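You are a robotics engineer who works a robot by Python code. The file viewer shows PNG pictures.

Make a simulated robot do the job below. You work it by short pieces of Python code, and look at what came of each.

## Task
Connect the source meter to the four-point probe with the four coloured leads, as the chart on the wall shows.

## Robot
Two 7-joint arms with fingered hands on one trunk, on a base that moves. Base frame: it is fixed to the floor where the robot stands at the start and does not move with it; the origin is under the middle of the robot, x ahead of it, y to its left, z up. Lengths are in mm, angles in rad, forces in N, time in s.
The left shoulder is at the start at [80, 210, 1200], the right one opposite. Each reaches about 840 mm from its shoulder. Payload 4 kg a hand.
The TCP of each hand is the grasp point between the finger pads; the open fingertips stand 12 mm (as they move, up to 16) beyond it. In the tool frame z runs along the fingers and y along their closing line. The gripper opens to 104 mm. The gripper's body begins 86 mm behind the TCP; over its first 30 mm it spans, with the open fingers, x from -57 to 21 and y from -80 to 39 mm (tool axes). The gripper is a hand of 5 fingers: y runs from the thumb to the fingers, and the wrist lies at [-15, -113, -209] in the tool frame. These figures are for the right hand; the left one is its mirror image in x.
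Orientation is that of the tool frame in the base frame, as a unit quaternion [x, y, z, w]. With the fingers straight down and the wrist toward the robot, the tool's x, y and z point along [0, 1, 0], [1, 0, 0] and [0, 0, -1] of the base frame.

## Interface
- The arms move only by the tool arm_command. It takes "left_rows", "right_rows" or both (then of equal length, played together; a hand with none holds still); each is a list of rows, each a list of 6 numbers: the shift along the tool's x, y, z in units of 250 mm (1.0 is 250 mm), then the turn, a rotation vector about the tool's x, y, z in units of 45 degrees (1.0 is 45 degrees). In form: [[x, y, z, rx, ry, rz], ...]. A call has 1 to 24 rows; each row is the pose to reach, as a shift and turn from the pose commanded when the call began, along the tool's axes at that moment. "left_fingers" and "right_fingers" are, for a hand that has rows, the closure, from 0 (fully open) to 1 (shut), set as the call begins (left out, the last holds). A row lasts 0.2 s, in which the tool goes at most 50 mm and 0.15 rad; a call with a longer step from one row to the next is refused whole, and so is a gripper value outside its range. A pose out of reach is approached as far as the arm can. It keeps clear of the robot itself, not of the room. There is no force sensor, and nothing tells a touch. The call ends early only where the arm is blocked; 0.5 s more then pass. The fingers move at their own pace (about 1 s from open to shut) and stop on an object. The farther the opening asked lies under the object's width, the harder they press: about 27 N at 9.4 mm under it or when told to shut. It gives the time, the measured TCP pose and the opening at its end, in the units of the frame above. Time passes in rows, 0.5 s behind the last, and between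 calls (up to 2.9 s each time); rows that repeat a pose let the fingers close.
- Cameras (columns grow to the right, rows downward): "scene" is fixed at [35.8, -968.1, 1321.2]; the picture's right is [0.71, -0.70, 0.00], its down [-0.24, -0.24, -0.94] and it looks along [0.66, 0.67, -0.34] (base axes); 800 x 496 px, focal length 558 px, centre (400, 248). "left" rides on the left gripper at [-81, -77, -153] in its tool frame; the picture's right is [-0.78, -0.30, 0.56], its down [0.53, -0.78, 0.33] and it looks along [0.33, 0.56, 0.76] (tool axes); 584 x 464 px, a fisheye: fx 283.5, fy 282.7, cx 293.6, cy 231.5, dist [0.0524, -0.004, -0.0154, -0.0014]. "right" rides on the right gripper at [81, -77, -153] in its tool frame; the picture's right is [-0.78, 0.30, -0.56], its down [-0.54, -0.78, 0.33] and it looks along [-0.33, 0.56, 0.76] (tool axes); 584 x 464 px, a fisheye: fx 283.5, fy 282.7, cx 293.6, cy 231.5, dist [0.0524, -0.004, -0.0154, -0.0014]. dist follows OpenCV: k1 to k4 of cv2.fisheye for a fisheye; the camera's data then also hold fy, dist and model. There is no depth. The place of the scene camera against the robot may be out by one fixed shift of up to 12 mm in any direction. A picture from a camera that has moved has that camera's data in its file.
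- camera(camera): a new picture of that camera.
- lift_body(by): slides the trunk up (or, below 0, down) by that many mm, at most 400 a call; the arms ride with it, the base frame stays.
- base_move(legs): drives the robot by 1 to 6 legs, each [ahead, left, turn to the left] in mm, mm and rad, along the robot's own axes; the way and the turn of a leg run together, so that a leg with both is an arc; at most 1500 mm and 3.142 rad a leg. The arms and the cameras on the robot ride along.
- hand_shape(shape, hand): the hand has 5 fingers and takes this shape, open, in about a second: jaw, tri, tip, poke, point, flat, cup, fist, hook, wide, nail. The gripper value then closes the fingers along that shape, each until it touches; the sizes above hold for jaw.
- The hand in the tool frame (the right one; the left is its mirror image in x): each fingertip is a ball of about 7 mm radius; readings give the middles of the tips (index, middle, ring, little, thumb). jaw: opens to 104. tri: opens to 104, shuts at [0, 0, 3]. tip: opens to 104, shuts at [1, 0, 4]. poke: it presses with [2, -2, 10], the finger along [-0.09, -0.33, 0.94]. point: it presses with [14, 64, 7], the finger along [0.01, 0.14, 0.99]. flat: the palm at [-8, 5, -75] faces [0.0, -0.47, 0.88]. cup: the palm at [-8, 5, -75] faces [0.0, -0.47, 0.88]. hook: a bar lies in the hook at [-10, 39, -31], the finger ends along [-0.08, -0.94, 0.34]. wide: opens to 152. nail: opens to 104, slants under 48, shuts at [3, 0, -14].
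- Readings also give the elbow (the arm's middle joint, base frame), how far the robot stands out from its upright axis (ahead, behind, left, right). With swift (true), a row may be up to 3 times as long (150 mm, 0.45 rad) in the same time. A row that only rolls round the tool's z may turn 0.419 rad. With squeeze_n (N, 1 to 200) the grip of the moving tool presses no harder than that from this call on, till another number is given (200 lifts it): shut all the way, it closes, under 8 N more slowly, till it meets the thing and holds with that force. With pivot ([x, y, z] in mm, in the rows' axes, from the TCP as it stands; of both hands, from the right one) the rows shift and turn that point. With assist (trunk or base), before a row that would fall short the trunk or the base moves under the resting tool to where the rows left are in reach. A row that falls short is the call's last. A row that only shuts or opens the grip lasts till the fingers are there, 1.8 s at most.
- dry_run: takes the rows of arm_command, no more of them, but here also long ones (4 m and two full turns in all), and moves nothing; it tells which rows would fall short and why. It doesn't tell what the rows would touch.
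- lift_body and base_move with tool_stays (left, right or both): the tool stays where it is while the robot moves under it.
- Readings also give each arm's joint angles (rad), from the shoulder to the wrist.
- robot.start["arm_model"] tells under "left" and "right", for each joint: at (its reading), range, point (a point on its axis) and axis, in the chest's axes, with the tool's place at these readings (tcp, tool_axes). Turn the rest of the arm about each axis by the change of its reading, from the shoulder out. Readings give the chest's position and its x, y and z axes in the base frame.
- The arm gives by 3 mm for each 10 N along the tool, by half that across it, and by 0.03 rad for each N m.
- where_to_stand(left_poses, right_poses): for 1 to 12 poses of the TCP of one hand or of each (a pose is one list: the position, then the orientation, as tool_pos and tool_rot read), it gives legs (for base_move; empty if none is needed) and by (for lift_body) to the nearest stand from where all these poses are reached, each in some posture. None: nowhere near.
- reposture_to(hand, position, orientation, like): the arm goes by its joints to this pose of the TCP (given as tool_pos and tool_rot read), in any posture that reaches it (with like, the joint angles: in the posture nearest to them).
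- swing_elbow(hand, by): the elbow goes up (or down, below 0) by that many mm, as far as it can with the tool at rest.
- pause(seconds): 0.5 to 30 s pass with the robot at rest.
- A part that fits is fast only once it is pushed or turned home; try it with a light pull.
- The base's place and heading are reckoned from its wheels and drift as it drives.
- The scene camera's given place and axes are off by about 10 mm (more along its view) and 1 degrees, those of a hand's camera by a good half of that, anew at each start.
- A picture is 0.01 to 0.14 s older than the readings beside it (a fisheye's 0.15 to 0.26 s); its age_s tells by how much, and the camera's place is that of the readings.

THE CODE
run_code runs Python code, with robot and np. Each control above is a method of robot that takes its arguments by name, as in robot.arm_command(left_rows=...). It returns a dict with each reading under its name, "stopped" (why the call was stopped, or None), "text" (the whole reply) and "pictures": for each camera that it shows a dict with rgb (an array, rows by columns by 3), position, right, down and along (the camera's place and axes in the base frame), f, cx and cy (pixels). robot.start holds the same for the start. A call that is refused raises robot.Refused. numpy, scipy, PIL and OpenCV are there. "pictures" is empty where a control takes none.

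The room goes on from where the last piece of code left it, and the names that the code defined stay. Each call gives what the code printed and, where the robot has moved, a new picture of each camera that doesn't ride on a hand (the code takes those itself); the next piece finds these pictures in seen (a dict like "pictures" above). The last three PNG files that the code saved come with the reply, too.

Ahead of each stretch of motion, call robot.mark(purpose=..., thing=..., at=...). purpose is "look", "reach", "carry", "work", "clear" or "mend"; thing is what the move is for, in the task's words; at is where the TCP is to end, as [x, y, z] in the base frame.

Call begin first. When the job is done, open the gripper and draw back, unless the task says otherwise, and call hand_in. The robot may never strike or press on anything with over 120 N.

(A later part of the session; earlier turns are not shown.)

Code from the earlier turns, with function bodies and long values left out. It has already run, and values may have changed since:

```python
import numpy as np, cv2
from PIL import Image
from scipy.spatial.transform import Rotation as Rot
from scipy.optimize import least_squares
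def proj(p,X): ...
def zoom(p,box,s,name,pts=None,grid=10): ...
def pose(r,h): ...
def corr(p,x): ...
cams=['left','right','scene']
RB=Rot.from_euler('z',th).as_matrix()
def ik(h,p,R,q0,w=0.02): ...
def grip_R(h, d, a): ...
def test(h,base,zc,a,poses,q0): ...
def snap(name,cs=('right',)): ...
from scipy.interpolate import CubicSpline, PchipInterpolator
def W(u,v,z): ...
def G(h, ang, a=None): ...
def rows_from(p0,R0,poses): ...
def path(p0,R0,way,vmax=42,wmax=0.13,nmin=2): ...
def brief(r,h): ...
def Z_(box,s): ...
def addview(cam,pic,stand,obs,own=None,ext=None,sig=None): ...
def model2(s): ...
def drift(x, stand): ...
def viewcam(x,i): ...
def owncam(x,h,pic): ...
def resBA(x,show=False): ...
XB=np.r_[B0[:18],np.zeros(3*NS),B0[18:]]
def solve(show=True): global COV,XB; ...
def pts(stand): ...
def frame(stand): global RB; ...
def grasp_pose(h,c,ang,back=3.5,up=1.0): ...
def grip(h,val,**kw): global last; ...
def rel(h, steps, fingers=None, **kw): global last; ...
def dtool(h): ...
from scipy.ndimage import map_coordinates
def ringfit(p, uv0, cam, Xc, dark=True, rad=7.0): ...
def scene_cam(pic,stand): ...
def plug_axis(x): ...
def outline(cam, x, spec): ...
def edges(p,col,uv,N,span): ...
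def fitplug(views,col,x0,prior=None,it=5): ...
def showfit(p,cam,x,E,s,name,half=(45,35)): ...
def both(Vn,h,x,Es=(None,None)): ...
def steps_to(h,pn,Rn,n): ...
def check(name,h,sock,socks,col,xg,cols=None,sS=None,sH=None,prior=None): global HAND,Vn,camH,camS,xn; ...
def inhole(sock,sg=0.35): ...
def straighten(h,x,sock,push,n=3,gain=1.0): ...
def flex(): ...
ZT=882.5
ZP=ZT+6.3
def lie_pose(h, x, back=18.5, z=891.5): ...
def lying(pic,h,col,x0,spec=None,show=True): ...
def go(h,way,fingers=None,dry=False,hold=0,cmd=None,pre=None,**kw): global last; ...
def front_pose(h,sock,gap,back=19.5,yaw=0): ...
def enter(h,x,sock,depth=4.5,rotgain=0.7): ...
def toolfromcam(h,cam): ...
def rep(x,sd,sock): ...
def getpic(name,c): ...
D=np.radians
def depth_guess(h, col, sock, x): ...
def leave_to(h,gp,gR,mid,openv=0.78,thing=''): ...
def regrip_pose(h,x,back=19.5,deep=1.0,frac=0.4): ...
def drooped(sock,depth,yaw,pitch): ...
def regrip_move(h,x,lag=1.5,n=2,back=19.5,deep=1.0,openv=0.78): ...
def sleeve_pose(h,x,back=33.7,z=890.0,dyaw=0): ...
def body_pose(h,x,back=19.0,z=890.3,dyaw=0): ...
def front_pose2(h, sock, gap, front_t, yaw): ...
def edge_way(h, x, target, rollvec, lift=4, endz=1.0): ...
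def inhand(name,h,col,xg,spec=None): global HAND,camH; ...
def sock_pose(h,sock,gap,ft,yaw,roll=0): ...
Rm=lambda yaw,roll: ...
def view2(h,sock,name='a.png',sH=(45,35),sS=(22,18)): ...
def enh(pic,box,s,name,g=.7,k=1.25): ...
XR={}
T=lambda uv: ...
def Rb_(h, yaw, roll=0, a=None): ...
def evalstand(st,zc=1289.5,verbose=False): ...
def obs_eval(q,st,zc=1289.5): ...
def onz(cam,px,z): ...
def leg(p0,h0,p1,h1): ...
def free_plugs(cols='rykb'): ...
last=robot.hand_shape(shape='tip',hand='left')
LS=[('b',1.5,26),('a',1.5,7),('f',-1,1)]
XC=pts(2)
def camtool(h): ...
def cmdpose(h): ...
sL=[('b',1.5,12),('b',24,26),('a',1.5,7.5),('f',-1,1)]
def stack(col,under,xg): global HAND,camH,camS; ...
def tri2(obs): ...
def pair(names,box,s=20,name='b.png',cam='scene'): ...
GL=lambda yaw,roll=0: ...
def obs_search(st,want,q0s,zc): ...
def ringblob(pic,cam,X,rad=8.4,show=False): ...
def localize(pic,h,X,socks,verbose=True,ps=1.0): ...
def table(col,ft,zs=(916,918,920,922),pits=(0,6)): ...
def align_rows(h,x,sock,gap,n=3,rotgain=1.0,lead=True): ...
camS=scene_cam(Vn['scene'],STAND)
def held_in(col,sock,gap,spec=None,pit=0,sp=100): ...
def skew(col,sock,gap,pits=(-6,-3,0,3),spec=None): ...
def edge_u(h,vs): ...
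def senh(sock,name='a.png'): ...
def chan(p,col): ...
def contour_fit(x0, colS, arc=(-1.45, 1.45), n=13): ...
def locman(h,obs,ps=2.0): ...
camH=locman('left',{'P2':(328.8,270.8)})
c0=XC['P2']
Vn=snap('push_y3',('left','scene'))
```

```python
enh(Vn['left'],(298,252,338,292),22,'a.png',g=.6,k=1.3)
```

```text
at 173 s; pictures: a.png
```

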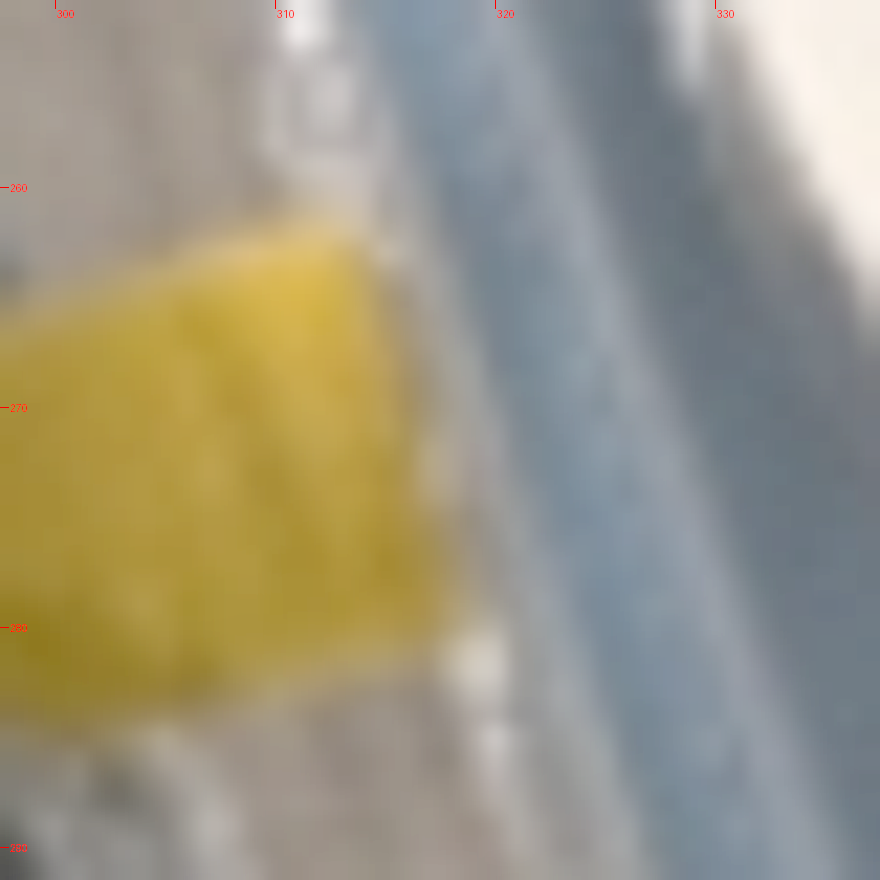

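```python
robot.mark(purpose='work',thing='yellow lead, press home and light pull at probe socket 2',at=list(pose(last,'left')[0]+RB@[-3,0,1]))
rel('left',[(2.5,0,0.3),(2.5,0,0.3),(-2,0.3,0.8),(-6.5,0.6,1.0)]); flex()
Vn=snap('pull_y2',('left','scene'))
enh(Vn['left'],(285,250,345,300),16,'a.png',g=.6,k=1.3); pair(['push_y3','pull_y2'],(470,320,512,350),21,'b.png')
```

```text
t 174.2 stopped None | tcp(bench) [ 812.68 -277.93  913.2 ] open 3.9 q [-0.244, 0.805, 0.679, 0.89, -1.253, -1.241, 1.892] elbow [ 413.46 -426.68 1069.4 ] chest z 1289.5
  tips [-0.5, 7.0, 2.7] [0.3, -7.7, 2.8]
  moved [-2.25  0.36  1.3 ]
  chest [-62.5, -513.9, 1289.5] [   3.    -1.4 1000. ]
at 174 s; pictures: scene, a.png, b.png
```

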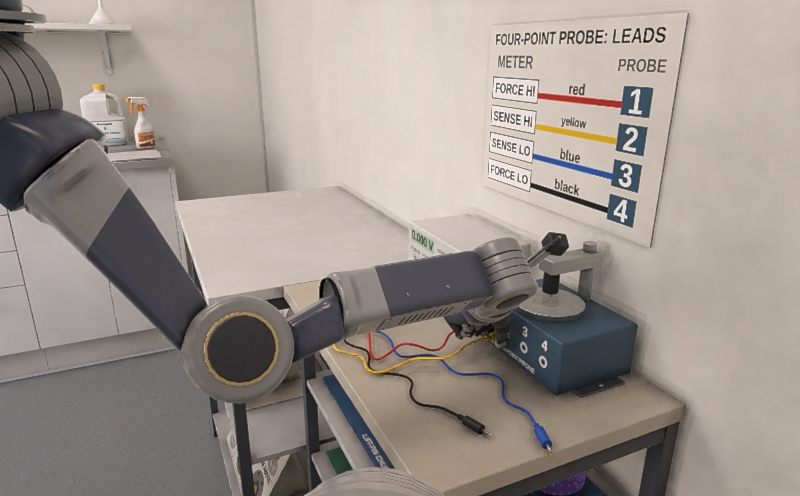

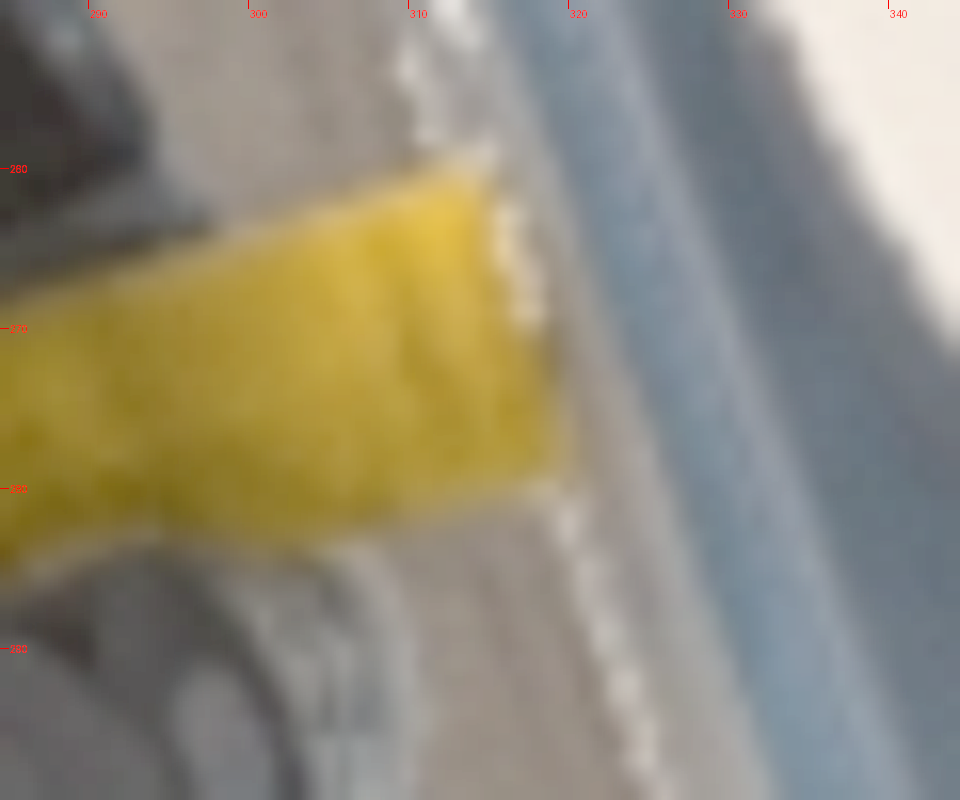

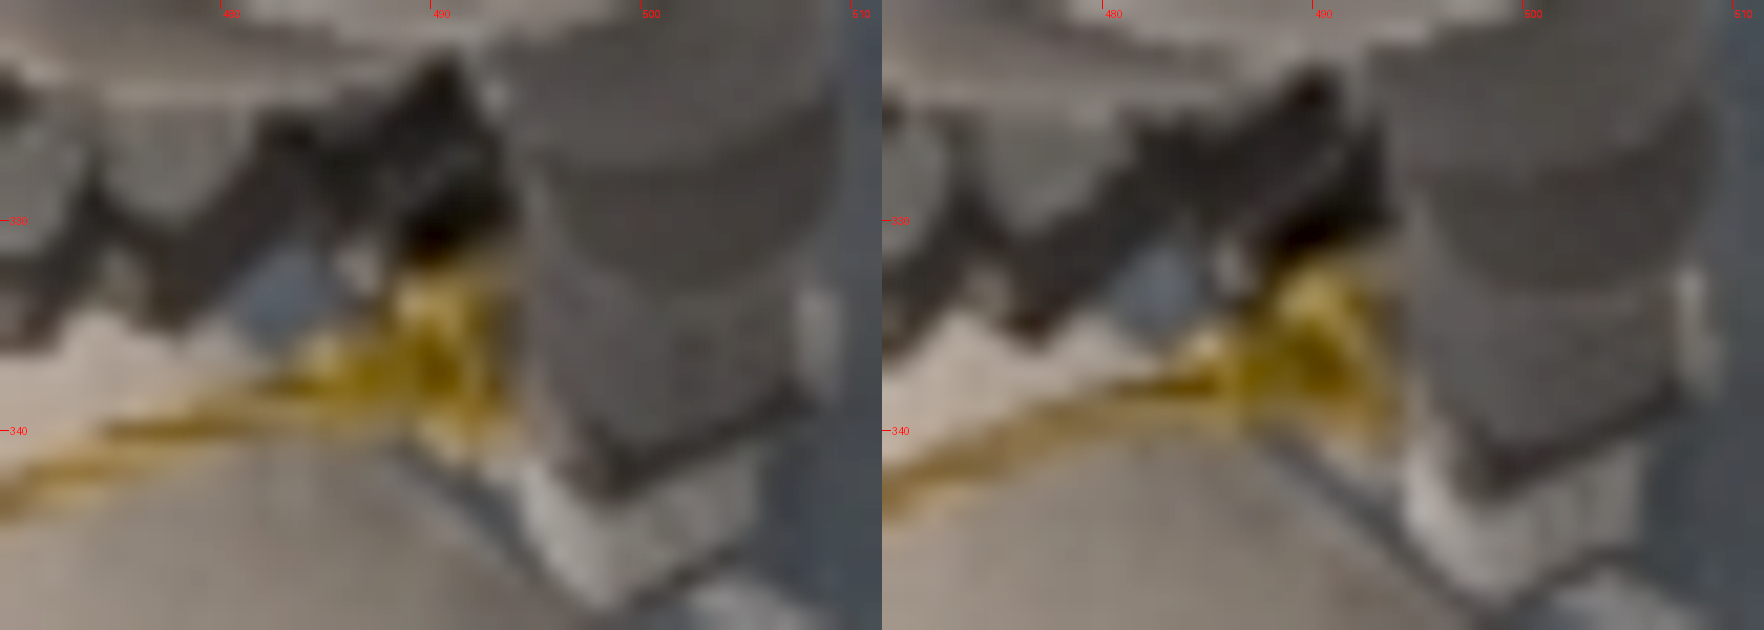

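```python
free_plugs('b')
gp,gR=body_pose('left',XR['b'],back=21)
p,R=pose(last,'left')
way=[(p+RB@[-10,0,30],R),(W(770,-370,965),GL(-50)),(gp+[0,0,24],gR)]
go('left',way,vmax=38,pre=[(p,R),(p,R)],dry=True)
robot.mark(purpose='reach',thing='blue lead, probe end',at=list(gp))
go('left',way,vmax=38,pre=[(p,R),(p,R)],fingers=0.77); flex()
Vn=snap('hov_b2',('left','scene'))
Image.fromarray(Vn['left']['rgb']).resize((1168,928),Image.BICUBIC).save('b.png')
XR['b']=lying(Vn['left'],'left','b',XR['b'],spec=LS); print(camtool('left')[0]@RB)
zoom(Vn['scene'],(468,305,528,355),16,'c.png')
```

```text
b [ 753.29 -478.7   888.8 ] -107.82451259294469
Traceback (most recent call last):
  File "code143", line 5, in <module>
    go('left',way,vmax=38,pre=[(p,R),(p,R)],dry=True)
    ~~^^^^^^^^^^^^^^^^^^^^^^^^^^^^^^^^^^^^^^^^^^^^^^^
  File "code43", line 6, in go
    if dry: print(len(rows),robot.dry_run(**{h+'_rows':rows})['text']); return
                            ~~~~~~~~~~~~~^^^^^^^^^^^^^^^^^^^^
Refused: the rows must be a list of 1 to 24 entries
at 174 s; pictures: none, as the robot has not moved
```

```python
way=[(p+RB@[-10,0,30],GL(-3,4)),(W(770,-370,965),GL(-52)),(gp+[0,0,24],gR)]
def path2(p0,R0,way,vmax=42,wmax=0.13,k=0.3):
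    ps=np.array([p0]+[w[0] for w in way]); Rs=Rot.from_matrix([R0]+[w[1] for w in way])
    seg=[max(np.linalg.norm(ps[i+1]-ps[i])/vmax,(Rs[i].inv()*Rs[i+1]).magnitude()/wmax,1e-3) for i in range(len(way))]
    s=np.r_[0,np.cumsum(seg)]; rv=np.array([(Rs[0].inv()*R).as_rotvec() for R in Rs]); fp=PchipInterpolator(s,ps); fr=PchipInterpolator(s,rv)
    for n in range(max(2,int(np.ceil(s[-1]))),60):
        t=np.arange(1,n+1)/n; ss=((1-k)*t+k*(0.5-0.5*np.cos(np.pi*t)))*s[-1]
        out=[(fp(x),R0@Rot.from_rotvec(fr(x)).as_matrix()) for x in ss]; pp=[(p0,R0)]+out
        if all(np.linalg.norm(pp[i+1][0]-pp[i][0])<=min(49,vmax*1.15) and Rot.from_matrix(pp[i][1].T@pp[i+1][1]).magnitude()<0.148 for i in range(n)): return out
path=path2
go('left',way,vmax=38,pre=[(p,R),(p,R)],dry=True)
robot.mark(purpose='reach',thing='blue lead, probe end',at=list(gp))
go('left',way,vmax=38,pre=[(p,R),(p,R)],fingers=0.77); flex()
Vn=snap('hov_b2',('left','scene'))
Image.fromarray(Vn['left']['rgb']).resize((1168,928),Image.BICUBIC).save('b.png')
XR['b']=lying(Vn['left'],'left','b',XR['b'],spec=LS); print(camtool('left')[0]@RB)
zoom(Vn['scene'],(468,305,528,355),16,'c.png')
```

```text
18 every row is in reach
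left fingertips at the last pose, as now bent (base frame): [[566.0, -694.0, 916.0], [582.0, -658.0, 966.0], [590.0, -643.0, 964.0], [598.0, -632.0, 963.0], [555.0, -683.0, 917.0]]
t 179.1 stopped None | tcp(bench) [ 761.94 -457.93  918.9 ] open 23.2 q [-0.065, 0.656, 0.571, 1.124, 0.367, -1.314, -0.405] elbow [ 397.2 -383.  1042.6] chest z 1289.8
  tips [0.3, 18.7, 3.9] [-0.2, -19.9, 3.0]
  rows 18 err [ 1.24 -1.3   4.6 ] [-0.19 -0.06 -0.23]
  chest [-64.3, -515.4, 1289.8] [   2.1   -1.7 1000. ]
lying [ 752.83 -478.23  888.8 ] -108.15443608341799 rms 0.10756092320351154
[ 761.5  -458.31  919.63]
at 179 s; pictures: scene, b.png, a.png, c.png
```

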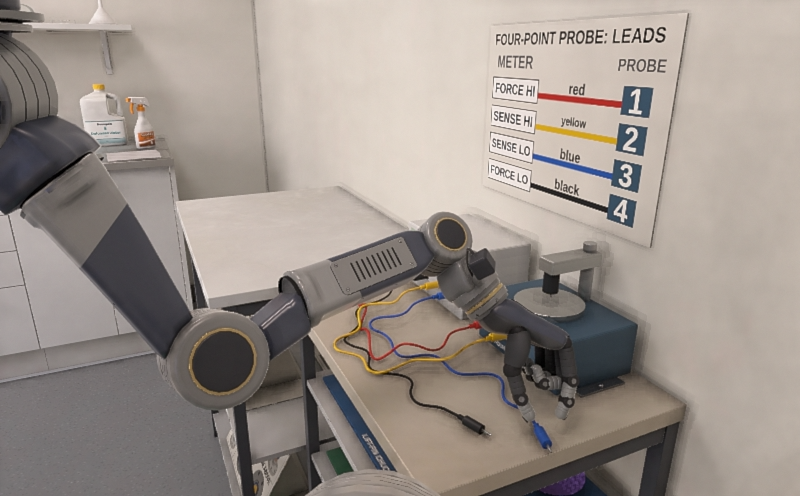

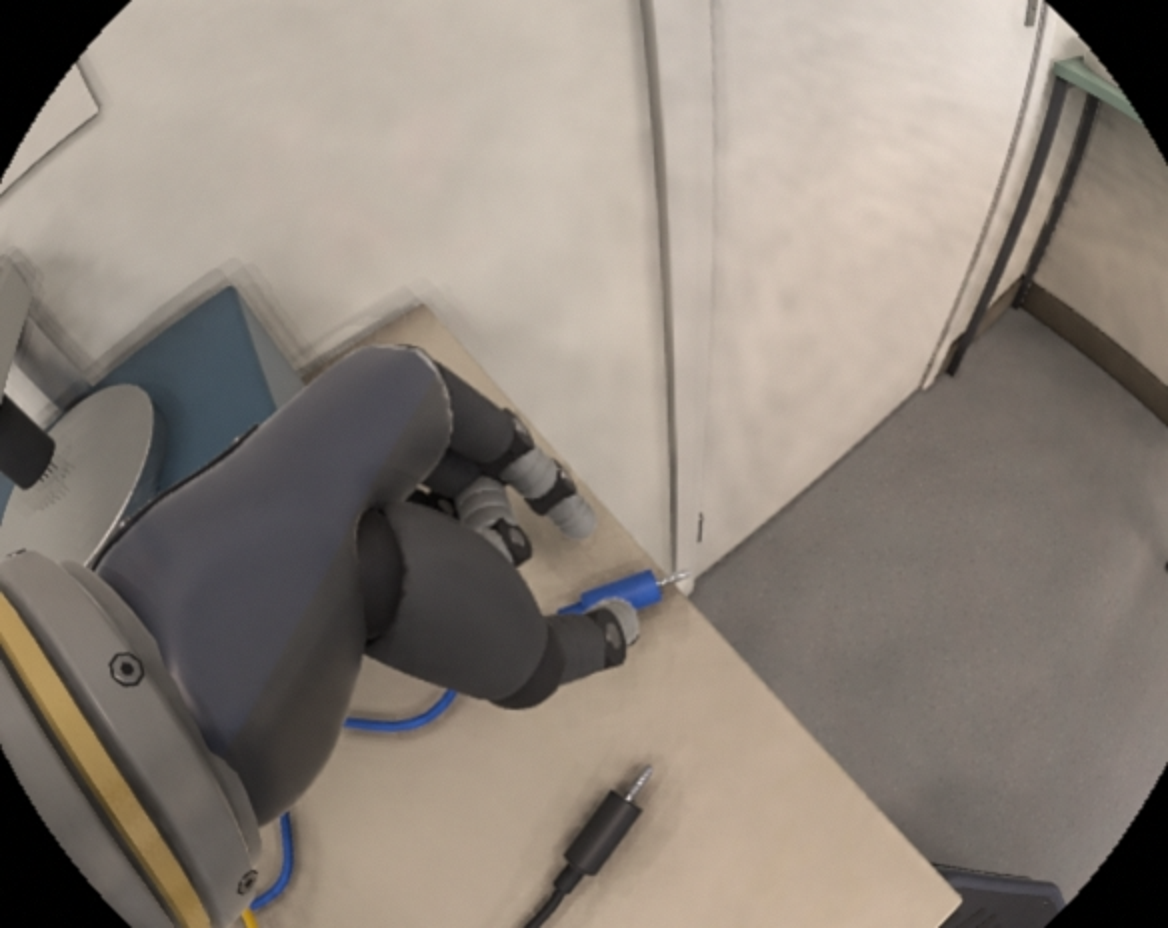

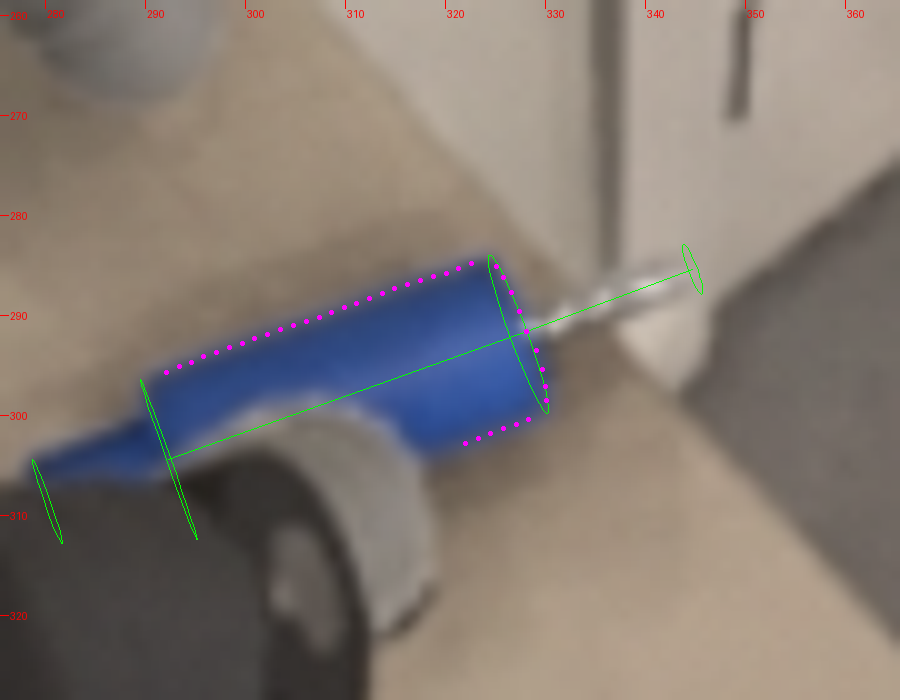

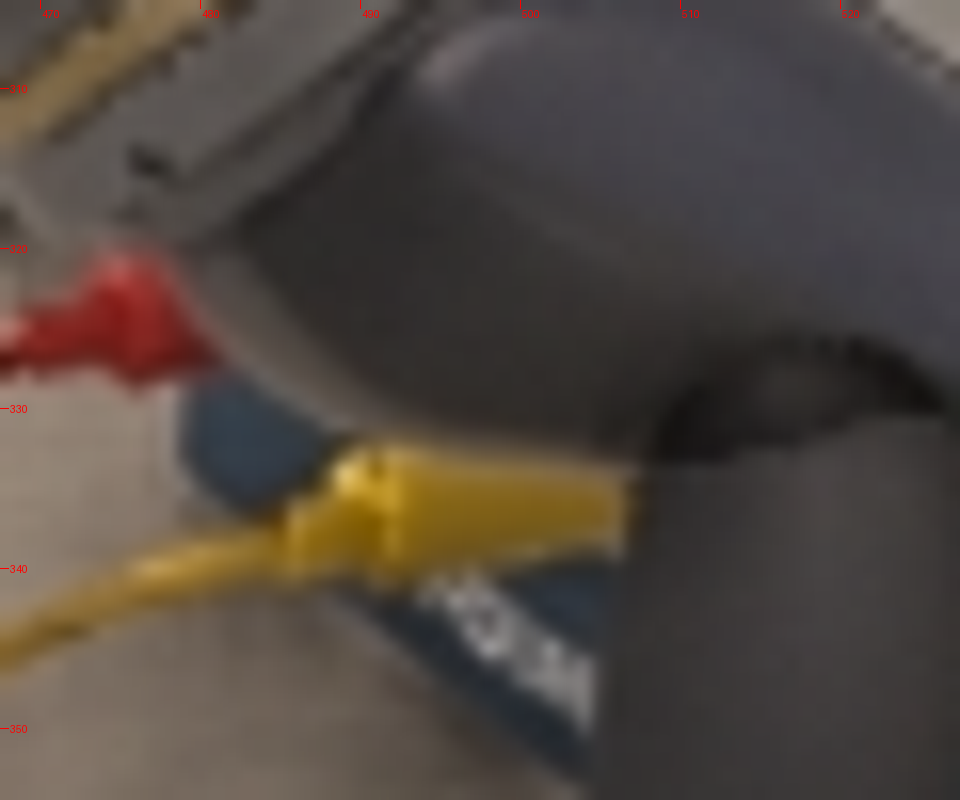

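```python
def edge_v(us_,show=True):
    cam=corr(Vn['left'],XB[0:6]); I=Vn['left']['rgb'].astype(float); C=I[...,0]-I[...,2]; L=I.mean(2); vs=np.arange(-496,-476,.25); out=[]
    for u in us_:
        uv=[proj(cam,np.array([W(u+du,v,ZT) for v in vs])).T[::-1] for du in (-2,0,2)]
        pr=np.mean([map_coordinates(L,q,order=1) for q in uv],0); g=np.abs(np.gradient(pr)); out.append((u,vs[np.argmax(g)],round(g.max()*4)))
    print('right edge',out); return out
edge_v((620,660,700,730,775))
xk=lying(Vn['left'],'left','k',np.array([700,-432,ZP,D(-70),0]),spec=[('b',1.5,26),('a',1.5,26),('f',-1,1)],show=False)
gp,gR=body_pose('left',XR['b'],back=21.5,z=890.8)
robot.mark(purpose='reach',thing='blue lead, probe end',at=list(gp))
go('left',[(gp+[0,0,9],gR),(gp,gR)],vmax=13,cmd=camtool('left'),fingers=0.80)
grip('left',1.0,squeeze_n=4); flex()
Vn=snap('pin_b2',('left','scene'))
xp=lying(Vn['left'],'left','b',XR['b'],spec=sL)
HAND='left'; camH=corr(Vn['left'],XB[0:6]); rep(xp,np.zeros(5),XC['P3']); print(camtool('left')[0]@RB)
edge_v((640,680,720,735,775))
zoom(Vn['scene'],(495,395,575,475),11,'b.png')
```

```text
right edge [(620, -485.0, 53), (660, -485.25, 31), (700, -485.25, 32), (730, -485.25, 29), (775, -485.5, 15)]
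lying [ 700.93 -432.68  888.8 ] -72.9485119667966 rms 0.559228074738106
t 180.1 stopped None | tcp(bench) [ 759.47 -454.57  893.2 ] open 21.1 q [-0.051, 0.637, 0.578, 1.059, 0.389, -1.253, -0.454] elbow [ 392.58 -381.68 1040.  ] chest z 1289.6
  tips [-0.3, 16.7, 3.7] [-1.1, -18.3, 3.2]
  rows 3 err [-1.06  1.16  2.4 ] [-0.18 -0.37  0.17]
t 180.8 stopped None | tcp(bench) [ 759.88 -454.85  893.2 ] open 8.0 q [-0.051, 0.639, 0.576, 1.058, 0.387, -1.253, -0.454] elbow [ 392.58 -381.68 1040.  ] chest z 1289.5
  tips [-0.6, 9.5, 4.3] [-2.1, -13.9, 2.7]
  chest [-65.5, -513.5, 1289.5] [   1.2   -1.3 1000. ]
lying [ 753.92 -479.99  888.8 ] -107.32046131063905 rms 0.10794629615154318
front [ 753.92 -479.99  888.8 ] yaw/pitch deg [-107.32   -0.  ] sd [0. 0. 0.] [0. 0.]
  socket-tip [ 83.77 169.96  30.83]
  in hand: pinch 23.6 behind front, plug -5.0 deep, 1.3 to finger side; dir [-0.88  0.01  0.47] | tool by camera - reading [ 1.16 -0.83  2.16]
[ 761.05 -455.68  895.36]
right edge [(640, -487.0, 33), (680, -487.0, 32), (720, -487.0, 27), (735, -487.25, 26), (775, -487.0, 21)]
at 181 s; pictures: scene, a.png, b.png
```

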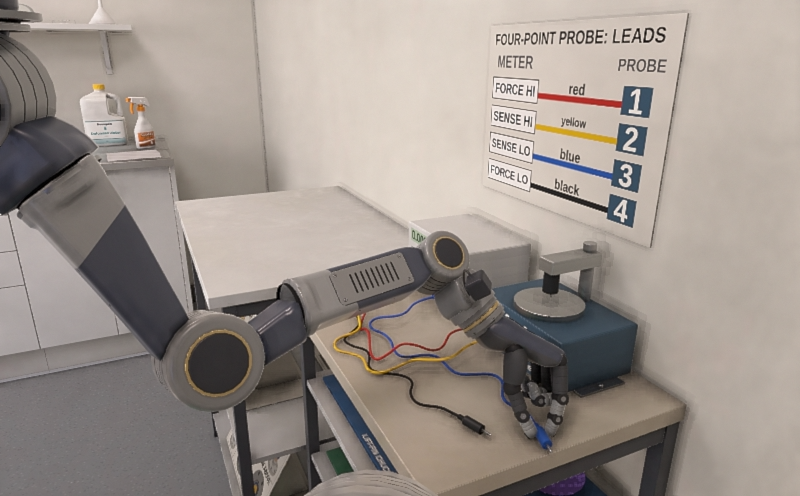

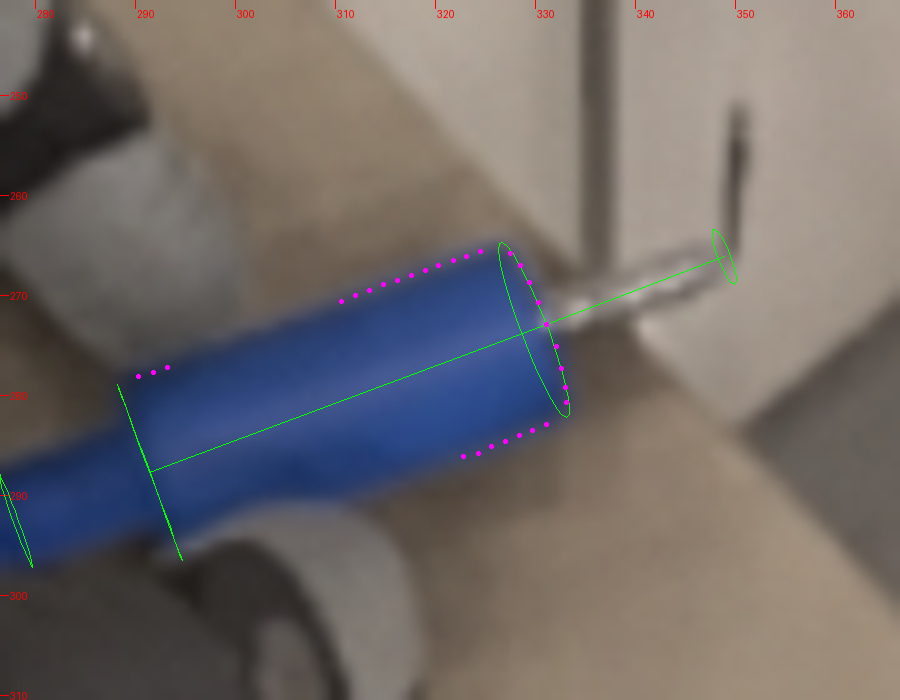

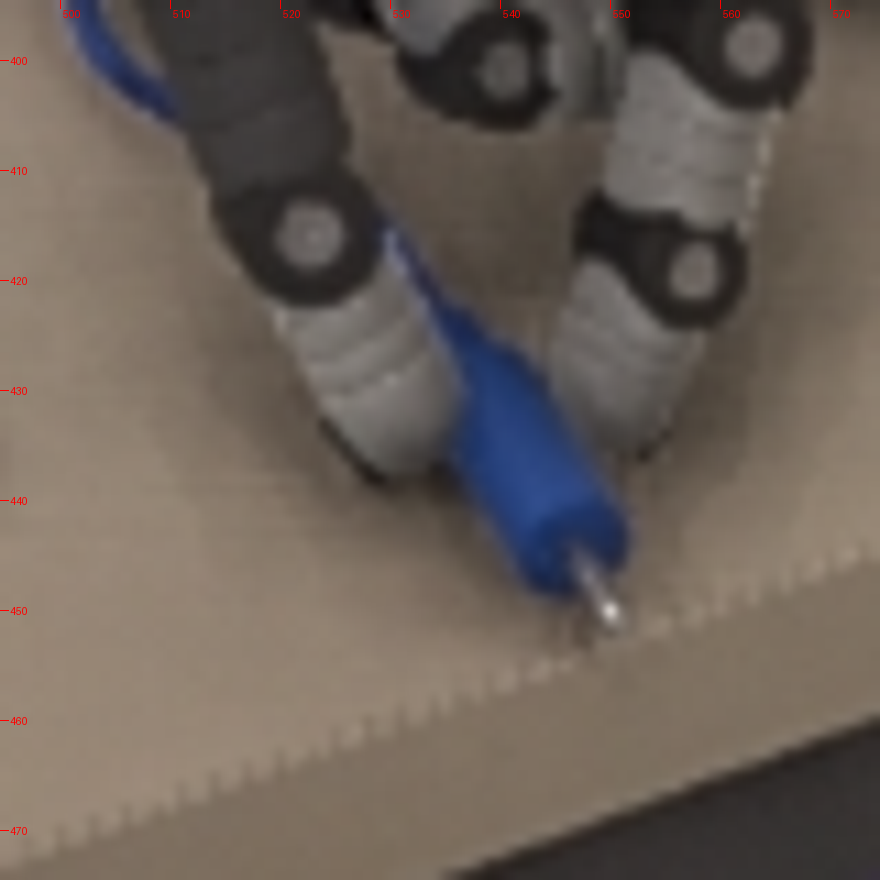

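```python
def pin_frame(x,back):
    c,d=plug_axis(x); p,R=camtool('left'); q=c-back*d; return p,R,q,R.T@(q-p)
p,R,q,qt=pin_frame(xp,22); print(q@RB,qt)
def at(u,v,dz,yaw,roll):
    Rn=GL(yaw,roll); return W(u,v,ZP+dz)-Rn@qt,Rn
qb=q@RB
way=[at(qb[0]+1,qb[1]+1,6.5,-104,0),at(772,-456,10,-70,2),at(778,-466,10,-30,9),at(776,-480,7,-8,15),at(775,-484.0,3.3,-4,17)]
go('left',way,dry=True,vmax=14,wmax=.125,cmd=(p,R))
robot.mark(purpose='carry',thing='blue lead, probe end (to the bench edge for a full grip)',at=list(way[-1][0]))
go('left',way,vmax=14,wmax=.125,cmd=(p,R),fingers=1.0,squeeze_n=5); flex()
Vn=snap('edge_b',('left','scene'))
xe=lying(Vn['left'],'left','b',np.r_[797,-485.5,ZP,D(-6),0],spec=sL)
camH=corr(Vn['left'],XB[0:6]); rep(xe,np.zeros(5),XC['P3']); print(camtool('left')[0]@RB)
Image.fromarray(Vn['left']['rgb']).resize((1168,928),Image.BICUBIC).save('b.png')
zoom(Vn['scene'],(510,395,610,475),11,'c.png')
```

```text
[ 760.47 -458.99  888.8 ] [0.16 0.42 7.36]
15 every row is in reach
left fingertips at the last pose, as now bent (base frame): [[568.0, -709.0, 892.0], [528.0, -718.0, 927.0], [510.0, -714.0, 926.0], [497.0, -710.0, 926.0], [559.0, -730.0, 887.0]]
t 184.5 stopped None | tcp(bench) [ 770.19 -486.63  892.3 ] open 8.3 q [-0.552, 0.922, 0.599, 0.428, -1.55, -1.456, 2.372] elbow [ 389.41 -491.88 1099.2 ] chest z 1290.2
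  tips [-0.6, 9.5, 4.3] [-1.0, -13.0, 2.5]
  rows 15 err [-1.34 -0.55 -5.96] [ 0.33  0.16 -0.51]
  chest [-64.1, -513.7, 1290.2] [   1.4   -1.9 1000. ]
lying [ 795.95 -488.29  888.8 ] -9.379727267085586 rms 0.11254869539077315
front [ 795.95 -488.29  888.8 ] yaw/pitch deg [-9.38 -0.  ] sd [0. 0. 0.] [0. 0.]
  socket-tip [ 23.76 167.17  30.83]
  in hand: pinch 23.2 behind front, plug -4.4 deep, 0.2 to finger side; dir [-0.89 -0.08  0.45] | tool by camera - reading [0.92 1.13 2.38]
[ 771.12 -485.51  894.68]
at 184 s; pictures: scene, a.png, b.png, c.png
```

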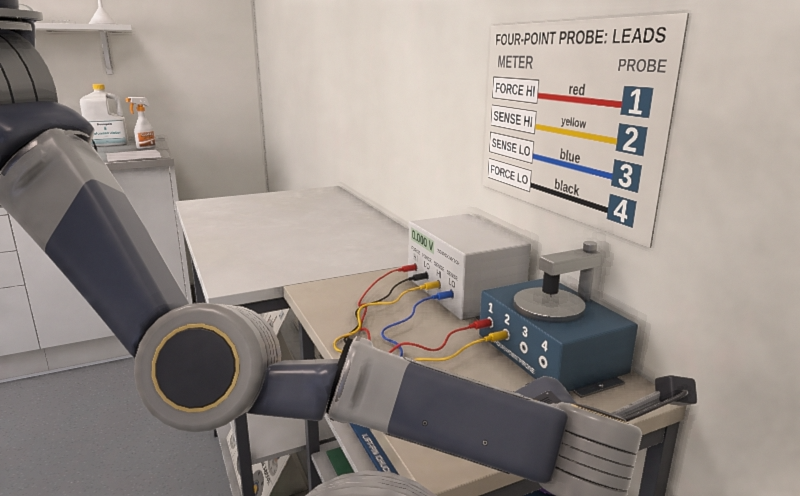

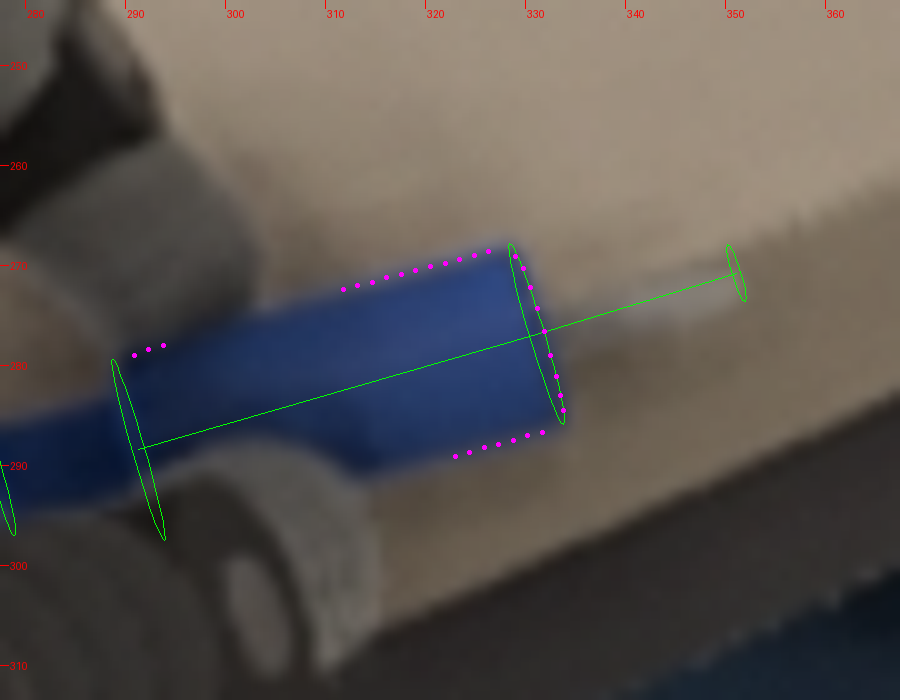

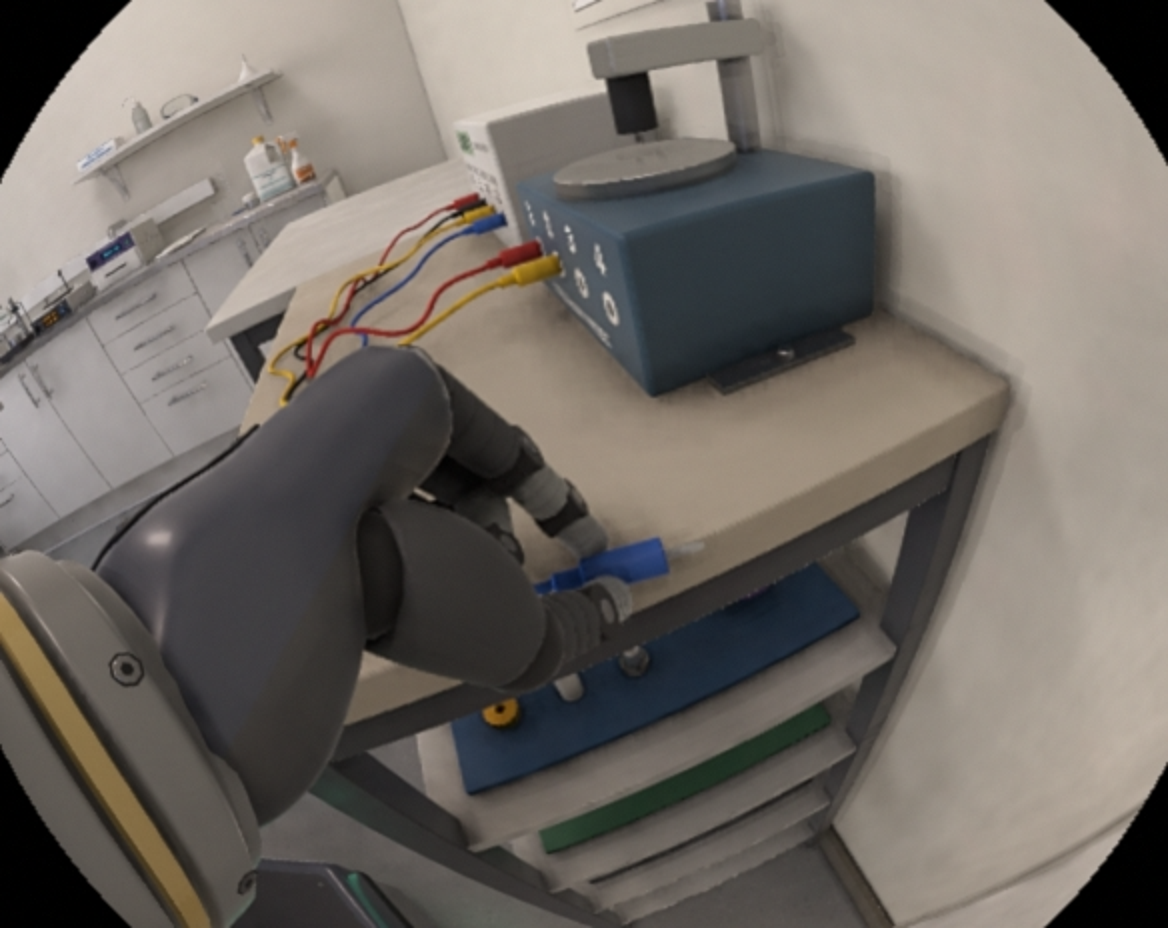

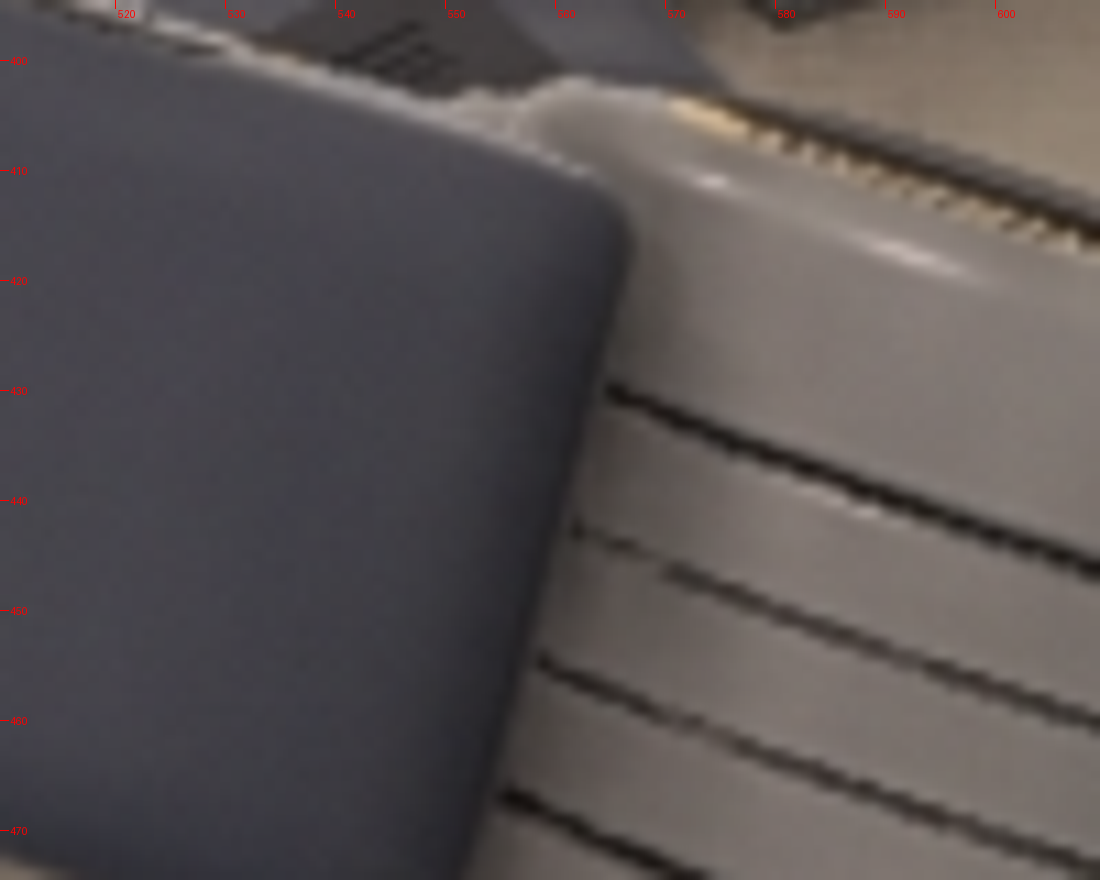

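```python
def edge_v2(us_):
    cam=corr(Vn['left'],XB[0:6]); L=Vn['left']['rgb'].astype(float).mean(2); vs=np.arange(-492,-477.9,.5); print(vs)
    for u in us_:
        print(u,np.round(np.mean([map_coordinates(L,proj(cam,np.array([W(u+du,v,ZT) for v in vs])).T[::-1],order=1) for du in (-3,0,3)],0)).astype(int))
edge_v2((820,835,860))
c,d=plug_axis(xe); print([((c-t*d)@RB).round(1) for t in (0,12,23,27.5)])
zoom(Vn['scene'],(468,305,528,355),16,'c.png')
```

```text
[-492.  -491.5 -491.  -490.5 -490.  -489.5 -489.  -488.5 -488.  -487.5 -487.  -486.5 -486.  -485.5 -485.  -484.5 -484.  -483.5 -483.  -482.5 -482.  -481.5
 -481.  -480.5 -480.  -479.5 -479.  -478.5 -478. ]
820 [105 105 105 105 106 106 106 106 106 106 106 106 107 109 111 115 120 127 133 138 141 143 143 144 144 144 144 144 144]
835 [107 106 106 106 106 106 107 107 107 108 108 108 109 111 114 119 124 130 135 139 141 143 143 144 144 144 144 144 144]
860 [108 108 108 108 108 108 108 108 108 108 108 108 109 111 114 119 124 130 135 139 142 143 144 144 144 144 144 144 144]
[array([ 796. , -488.3,  888.8]), array([ 784.1, -486.3,  888.8]), array([ 773.3, -484.5,  888.8]), array([ 768.8, -483.8,  888.8])]
at 184 s; pictures: c.png
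```

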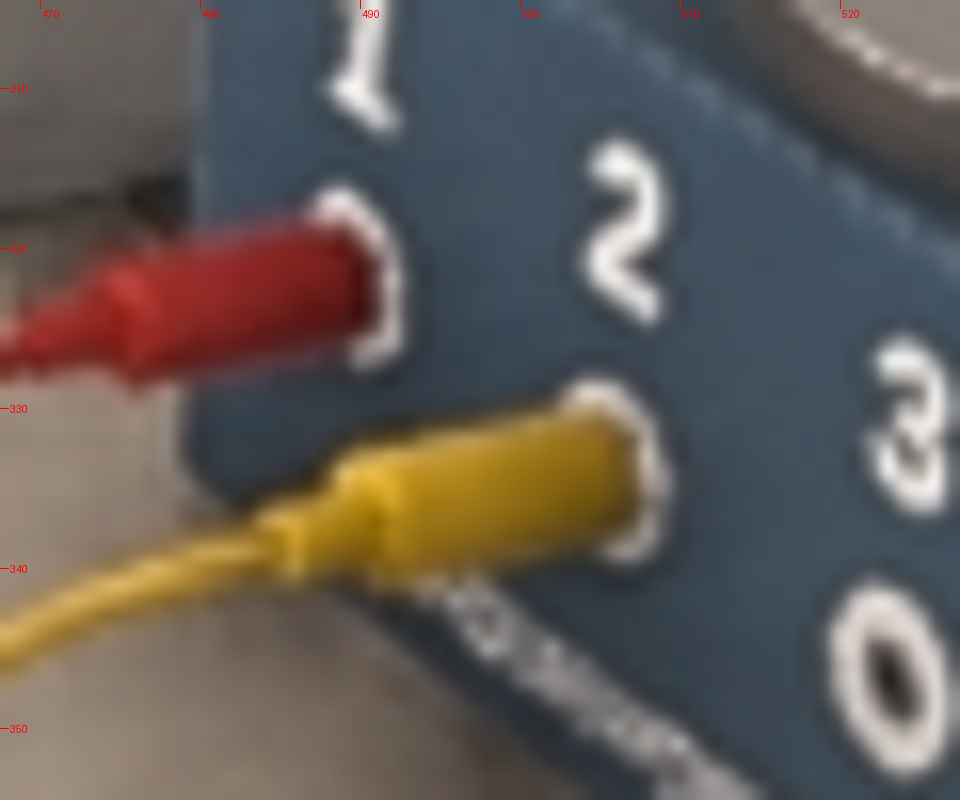

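```python
p,R,q,qt=pin_frame(xe,23)
way=[at(768,-482.5,3,-2,17),at(756,-481.3,3,2,17),at(751,-481.2,0.8,3.5,17)]
go('left',way,dry=True,vmax=12,wmax=.1,cmd=(p,R))
go('left',way,vmax=12,wmax=.1,cmd=(p,R)); flex()
Vn=snap('edge_b2',('left','scene'))
xe=lying(Vn['left'],'left','b',np.r_[774,-481.5,ZP,D(-2),0],spec=sL)
camH=corr(Vn['left'],XB[0:6]); rep(xe,np.zeros(5),XC['P3']); print(camtool('left')[0]@RB); edge_v2((800,820))
c,d=plug_axis(xe); print([((c-t*d)@RB).round(1) for t in (0,12,23,27.5)])
```

```text
2 every row is in reach
left fingertips at the last pose, as now bent (base frame): [[547.0, -697.0, 893.0], [506.0, -713.0, 935.0], [488.0, -710.0, 932.0], [475.0, -707.0, 932.0], [540.0, -719.0, 888.0]]
t 186.0 stopped None | tcp(bench) [ 747.9  -482.82  894.2 ] open 8.2 q [-0.552, 0.958, 0.62, 0.37, -1.532, -1.58, 2.464] elbow [ 395.15 -496.95 1103.1 ] chest z 1290.1
  tips [-0.6, 9.5, 4.3] [-1.0, -13.0, 2.5]
  rows 2 err [-1.1  -0.4  -1.29] [-0.21  0.34 -0.04]
  chest [-63.7, -514.1, 1290.1] [   1.7   -2.2 1000. ]
lying [ 773.34 -480.05  888.8 ] -1.712838566027224 rms 0.12855774858889382
front [ 773.34 -480.05  888.8 ] yaw/pitch deg [-1.71 -0.  ] sd [0. 0. 0.] [0. 0.]
  socket-tip [ 46.19 157.07  30.83]
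  in hand: pinch 23.4 behind front, plug -5.7 deep, 0.5 to finger side; dir [-0.9  -0.09  0.44] | tool by camera - reading [0.25 1.63 1.65]
[ 748.16 -481.18  895.85]
[-492.  -491.5 -491.  -490.5 -490.  -489.5 -489.  -488.5 -488.  -487.5 -487.  -486.5 -486.  -485.5 -485.  -484.5 -484.  -483.5 -483.  -482.5 -482.  -481.5
 -481.  -480.5 -480.  -479.5 -479.  -478.5 -478. ]
800 [119 120 120 120 119 119 119 119 119 119 119 120 120 120 120 122 127 131 136 141 146 150 153 157 158 159 159 159 159]
820 [120 120 120 120 120 120 120 121 121 121 121 121 121 121 121 123 126 130 136 142 149 153 156 158 159 159 159 160 160]
[array([ 773.3, -480.1,  888.8]), array([ 761.3, -479.7,  888.8]), array([ 750.4, -479.4,  888.8]), array([ 745.9, -479.2,  888.8])]
at 186 s; pictures: scene, a.png
```

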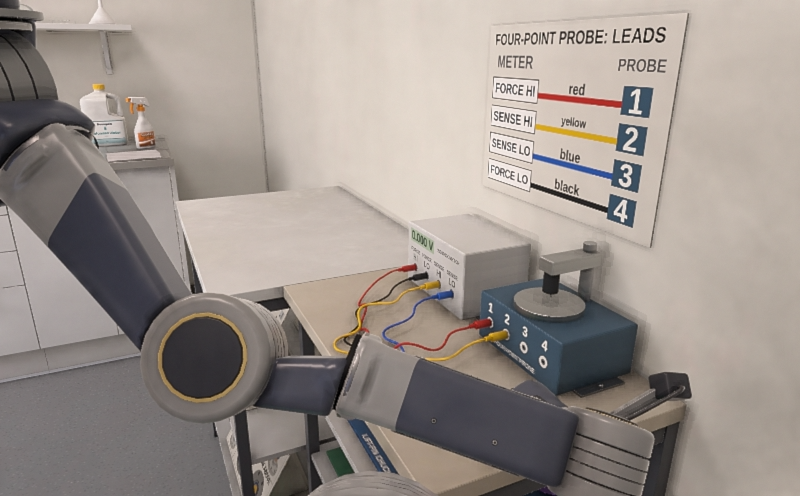

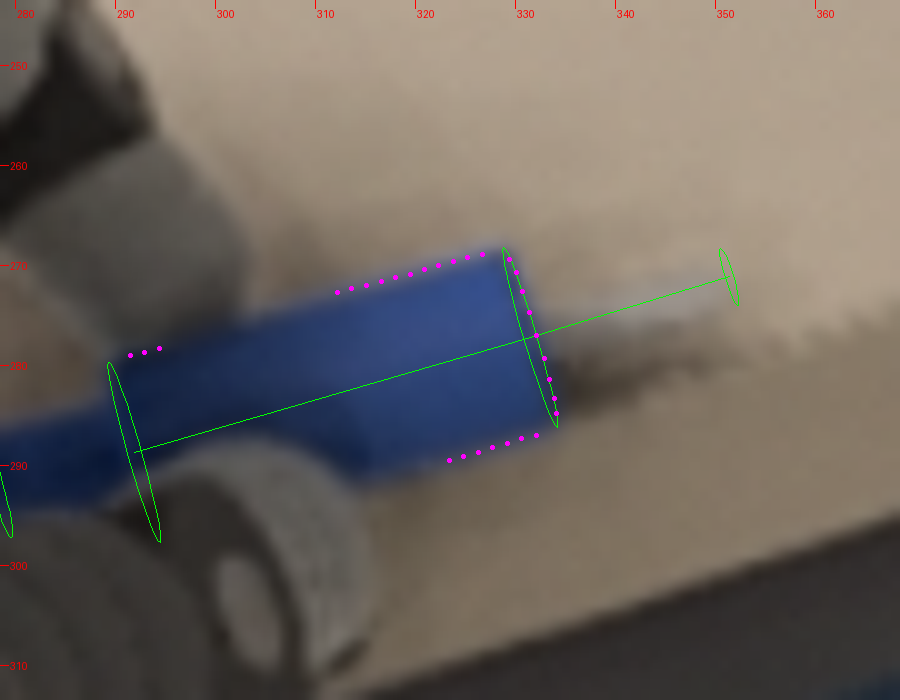

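```python
robot.mark(purpose='work',thing='blue lead, probe end (seat it deeper in the pinch)',at=list(pose(last,'left')[0]+RB@[0,1.3,-6]))
rel('left',[(0,0,-1),(0,0.3,-3),(0,0.8,-5.5),(0,1.2,-8)],fingers=1.0,squeeze_n=1); flex()
Vn=snap('edge_b3',('left','scene'))
xe=lying(Vn['left'],'left','b',xe,spec=sL)
camH=corr(Vn['left'],XB[0:6]); rep(xe,np.zeros(5),XC['P3']); print(camtool('left')[0]@RB); edge_v2((800,820))
pair(['edge_b2','edge_b3'],(265,245,360,320),9,'b.png','left')
```

```text
t 187.3 stopped None | tcp(bench) [ 748.15 -480.82  888.6 ] open 8.8 q [-0.536, 0.967, 0.613, 0.326, -1.536, -1.573, 2.496] elbow [ 398.89 -496.99 1105.  ] chest z 1290.1
  tips [-1.4, 11.2, 4.1] [-0.9, -13.5, 2.8]
  moved [ 0.24  2.   -5.6 ]
  chest [-64.4, -513.7, 1290.1] [   1.1   -1.8 1000. ]
lying [ 773.81 -481.68  888.81] -2.4113582306107744 rms 0.1858914596221266
front [ 773.81 -481.68  888.81] yaw/pitch deg [-2.41 -0.  ] sd [0. 0. 0.] [0. 0.]
  socket-tip [ 45.73 158.87  30.82]
  in hand: pinch 23.0 behind front, plug 0.6 deep, 1.1 to finger side; dir [-0.89 -0.1   0.44] | tool by camera - reading [ 0.88 -0.53  1.1 ]
[ 749.03 -481.35  889.7 ]
[-492.  -491.5 -491.  -490.5 -490.  -489.5 -489.  -488.5 -488.  -487.5 -487.  -486.5 -486.  -485.5 -485.  -484.5 -484.  -483.5 -483.  -482.5 -482.  -481.5
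 -481.  -480.5 -480.  -479.5 -479.  -478.5 -478. ]
800 [108 108 108 107 107 107 107 107 107 107 108 110 115 120 126 132 137 140 143 144 144 145 145 145 145 145 145 145 145]
820 [109 109 109 109 109 110 110 110 110 110 112 114 118 123 129 134 139 142 144 145 145 145 144 144 144 144 144 144 144]
at 187 s; pictures: scene, a.png, b.png
```

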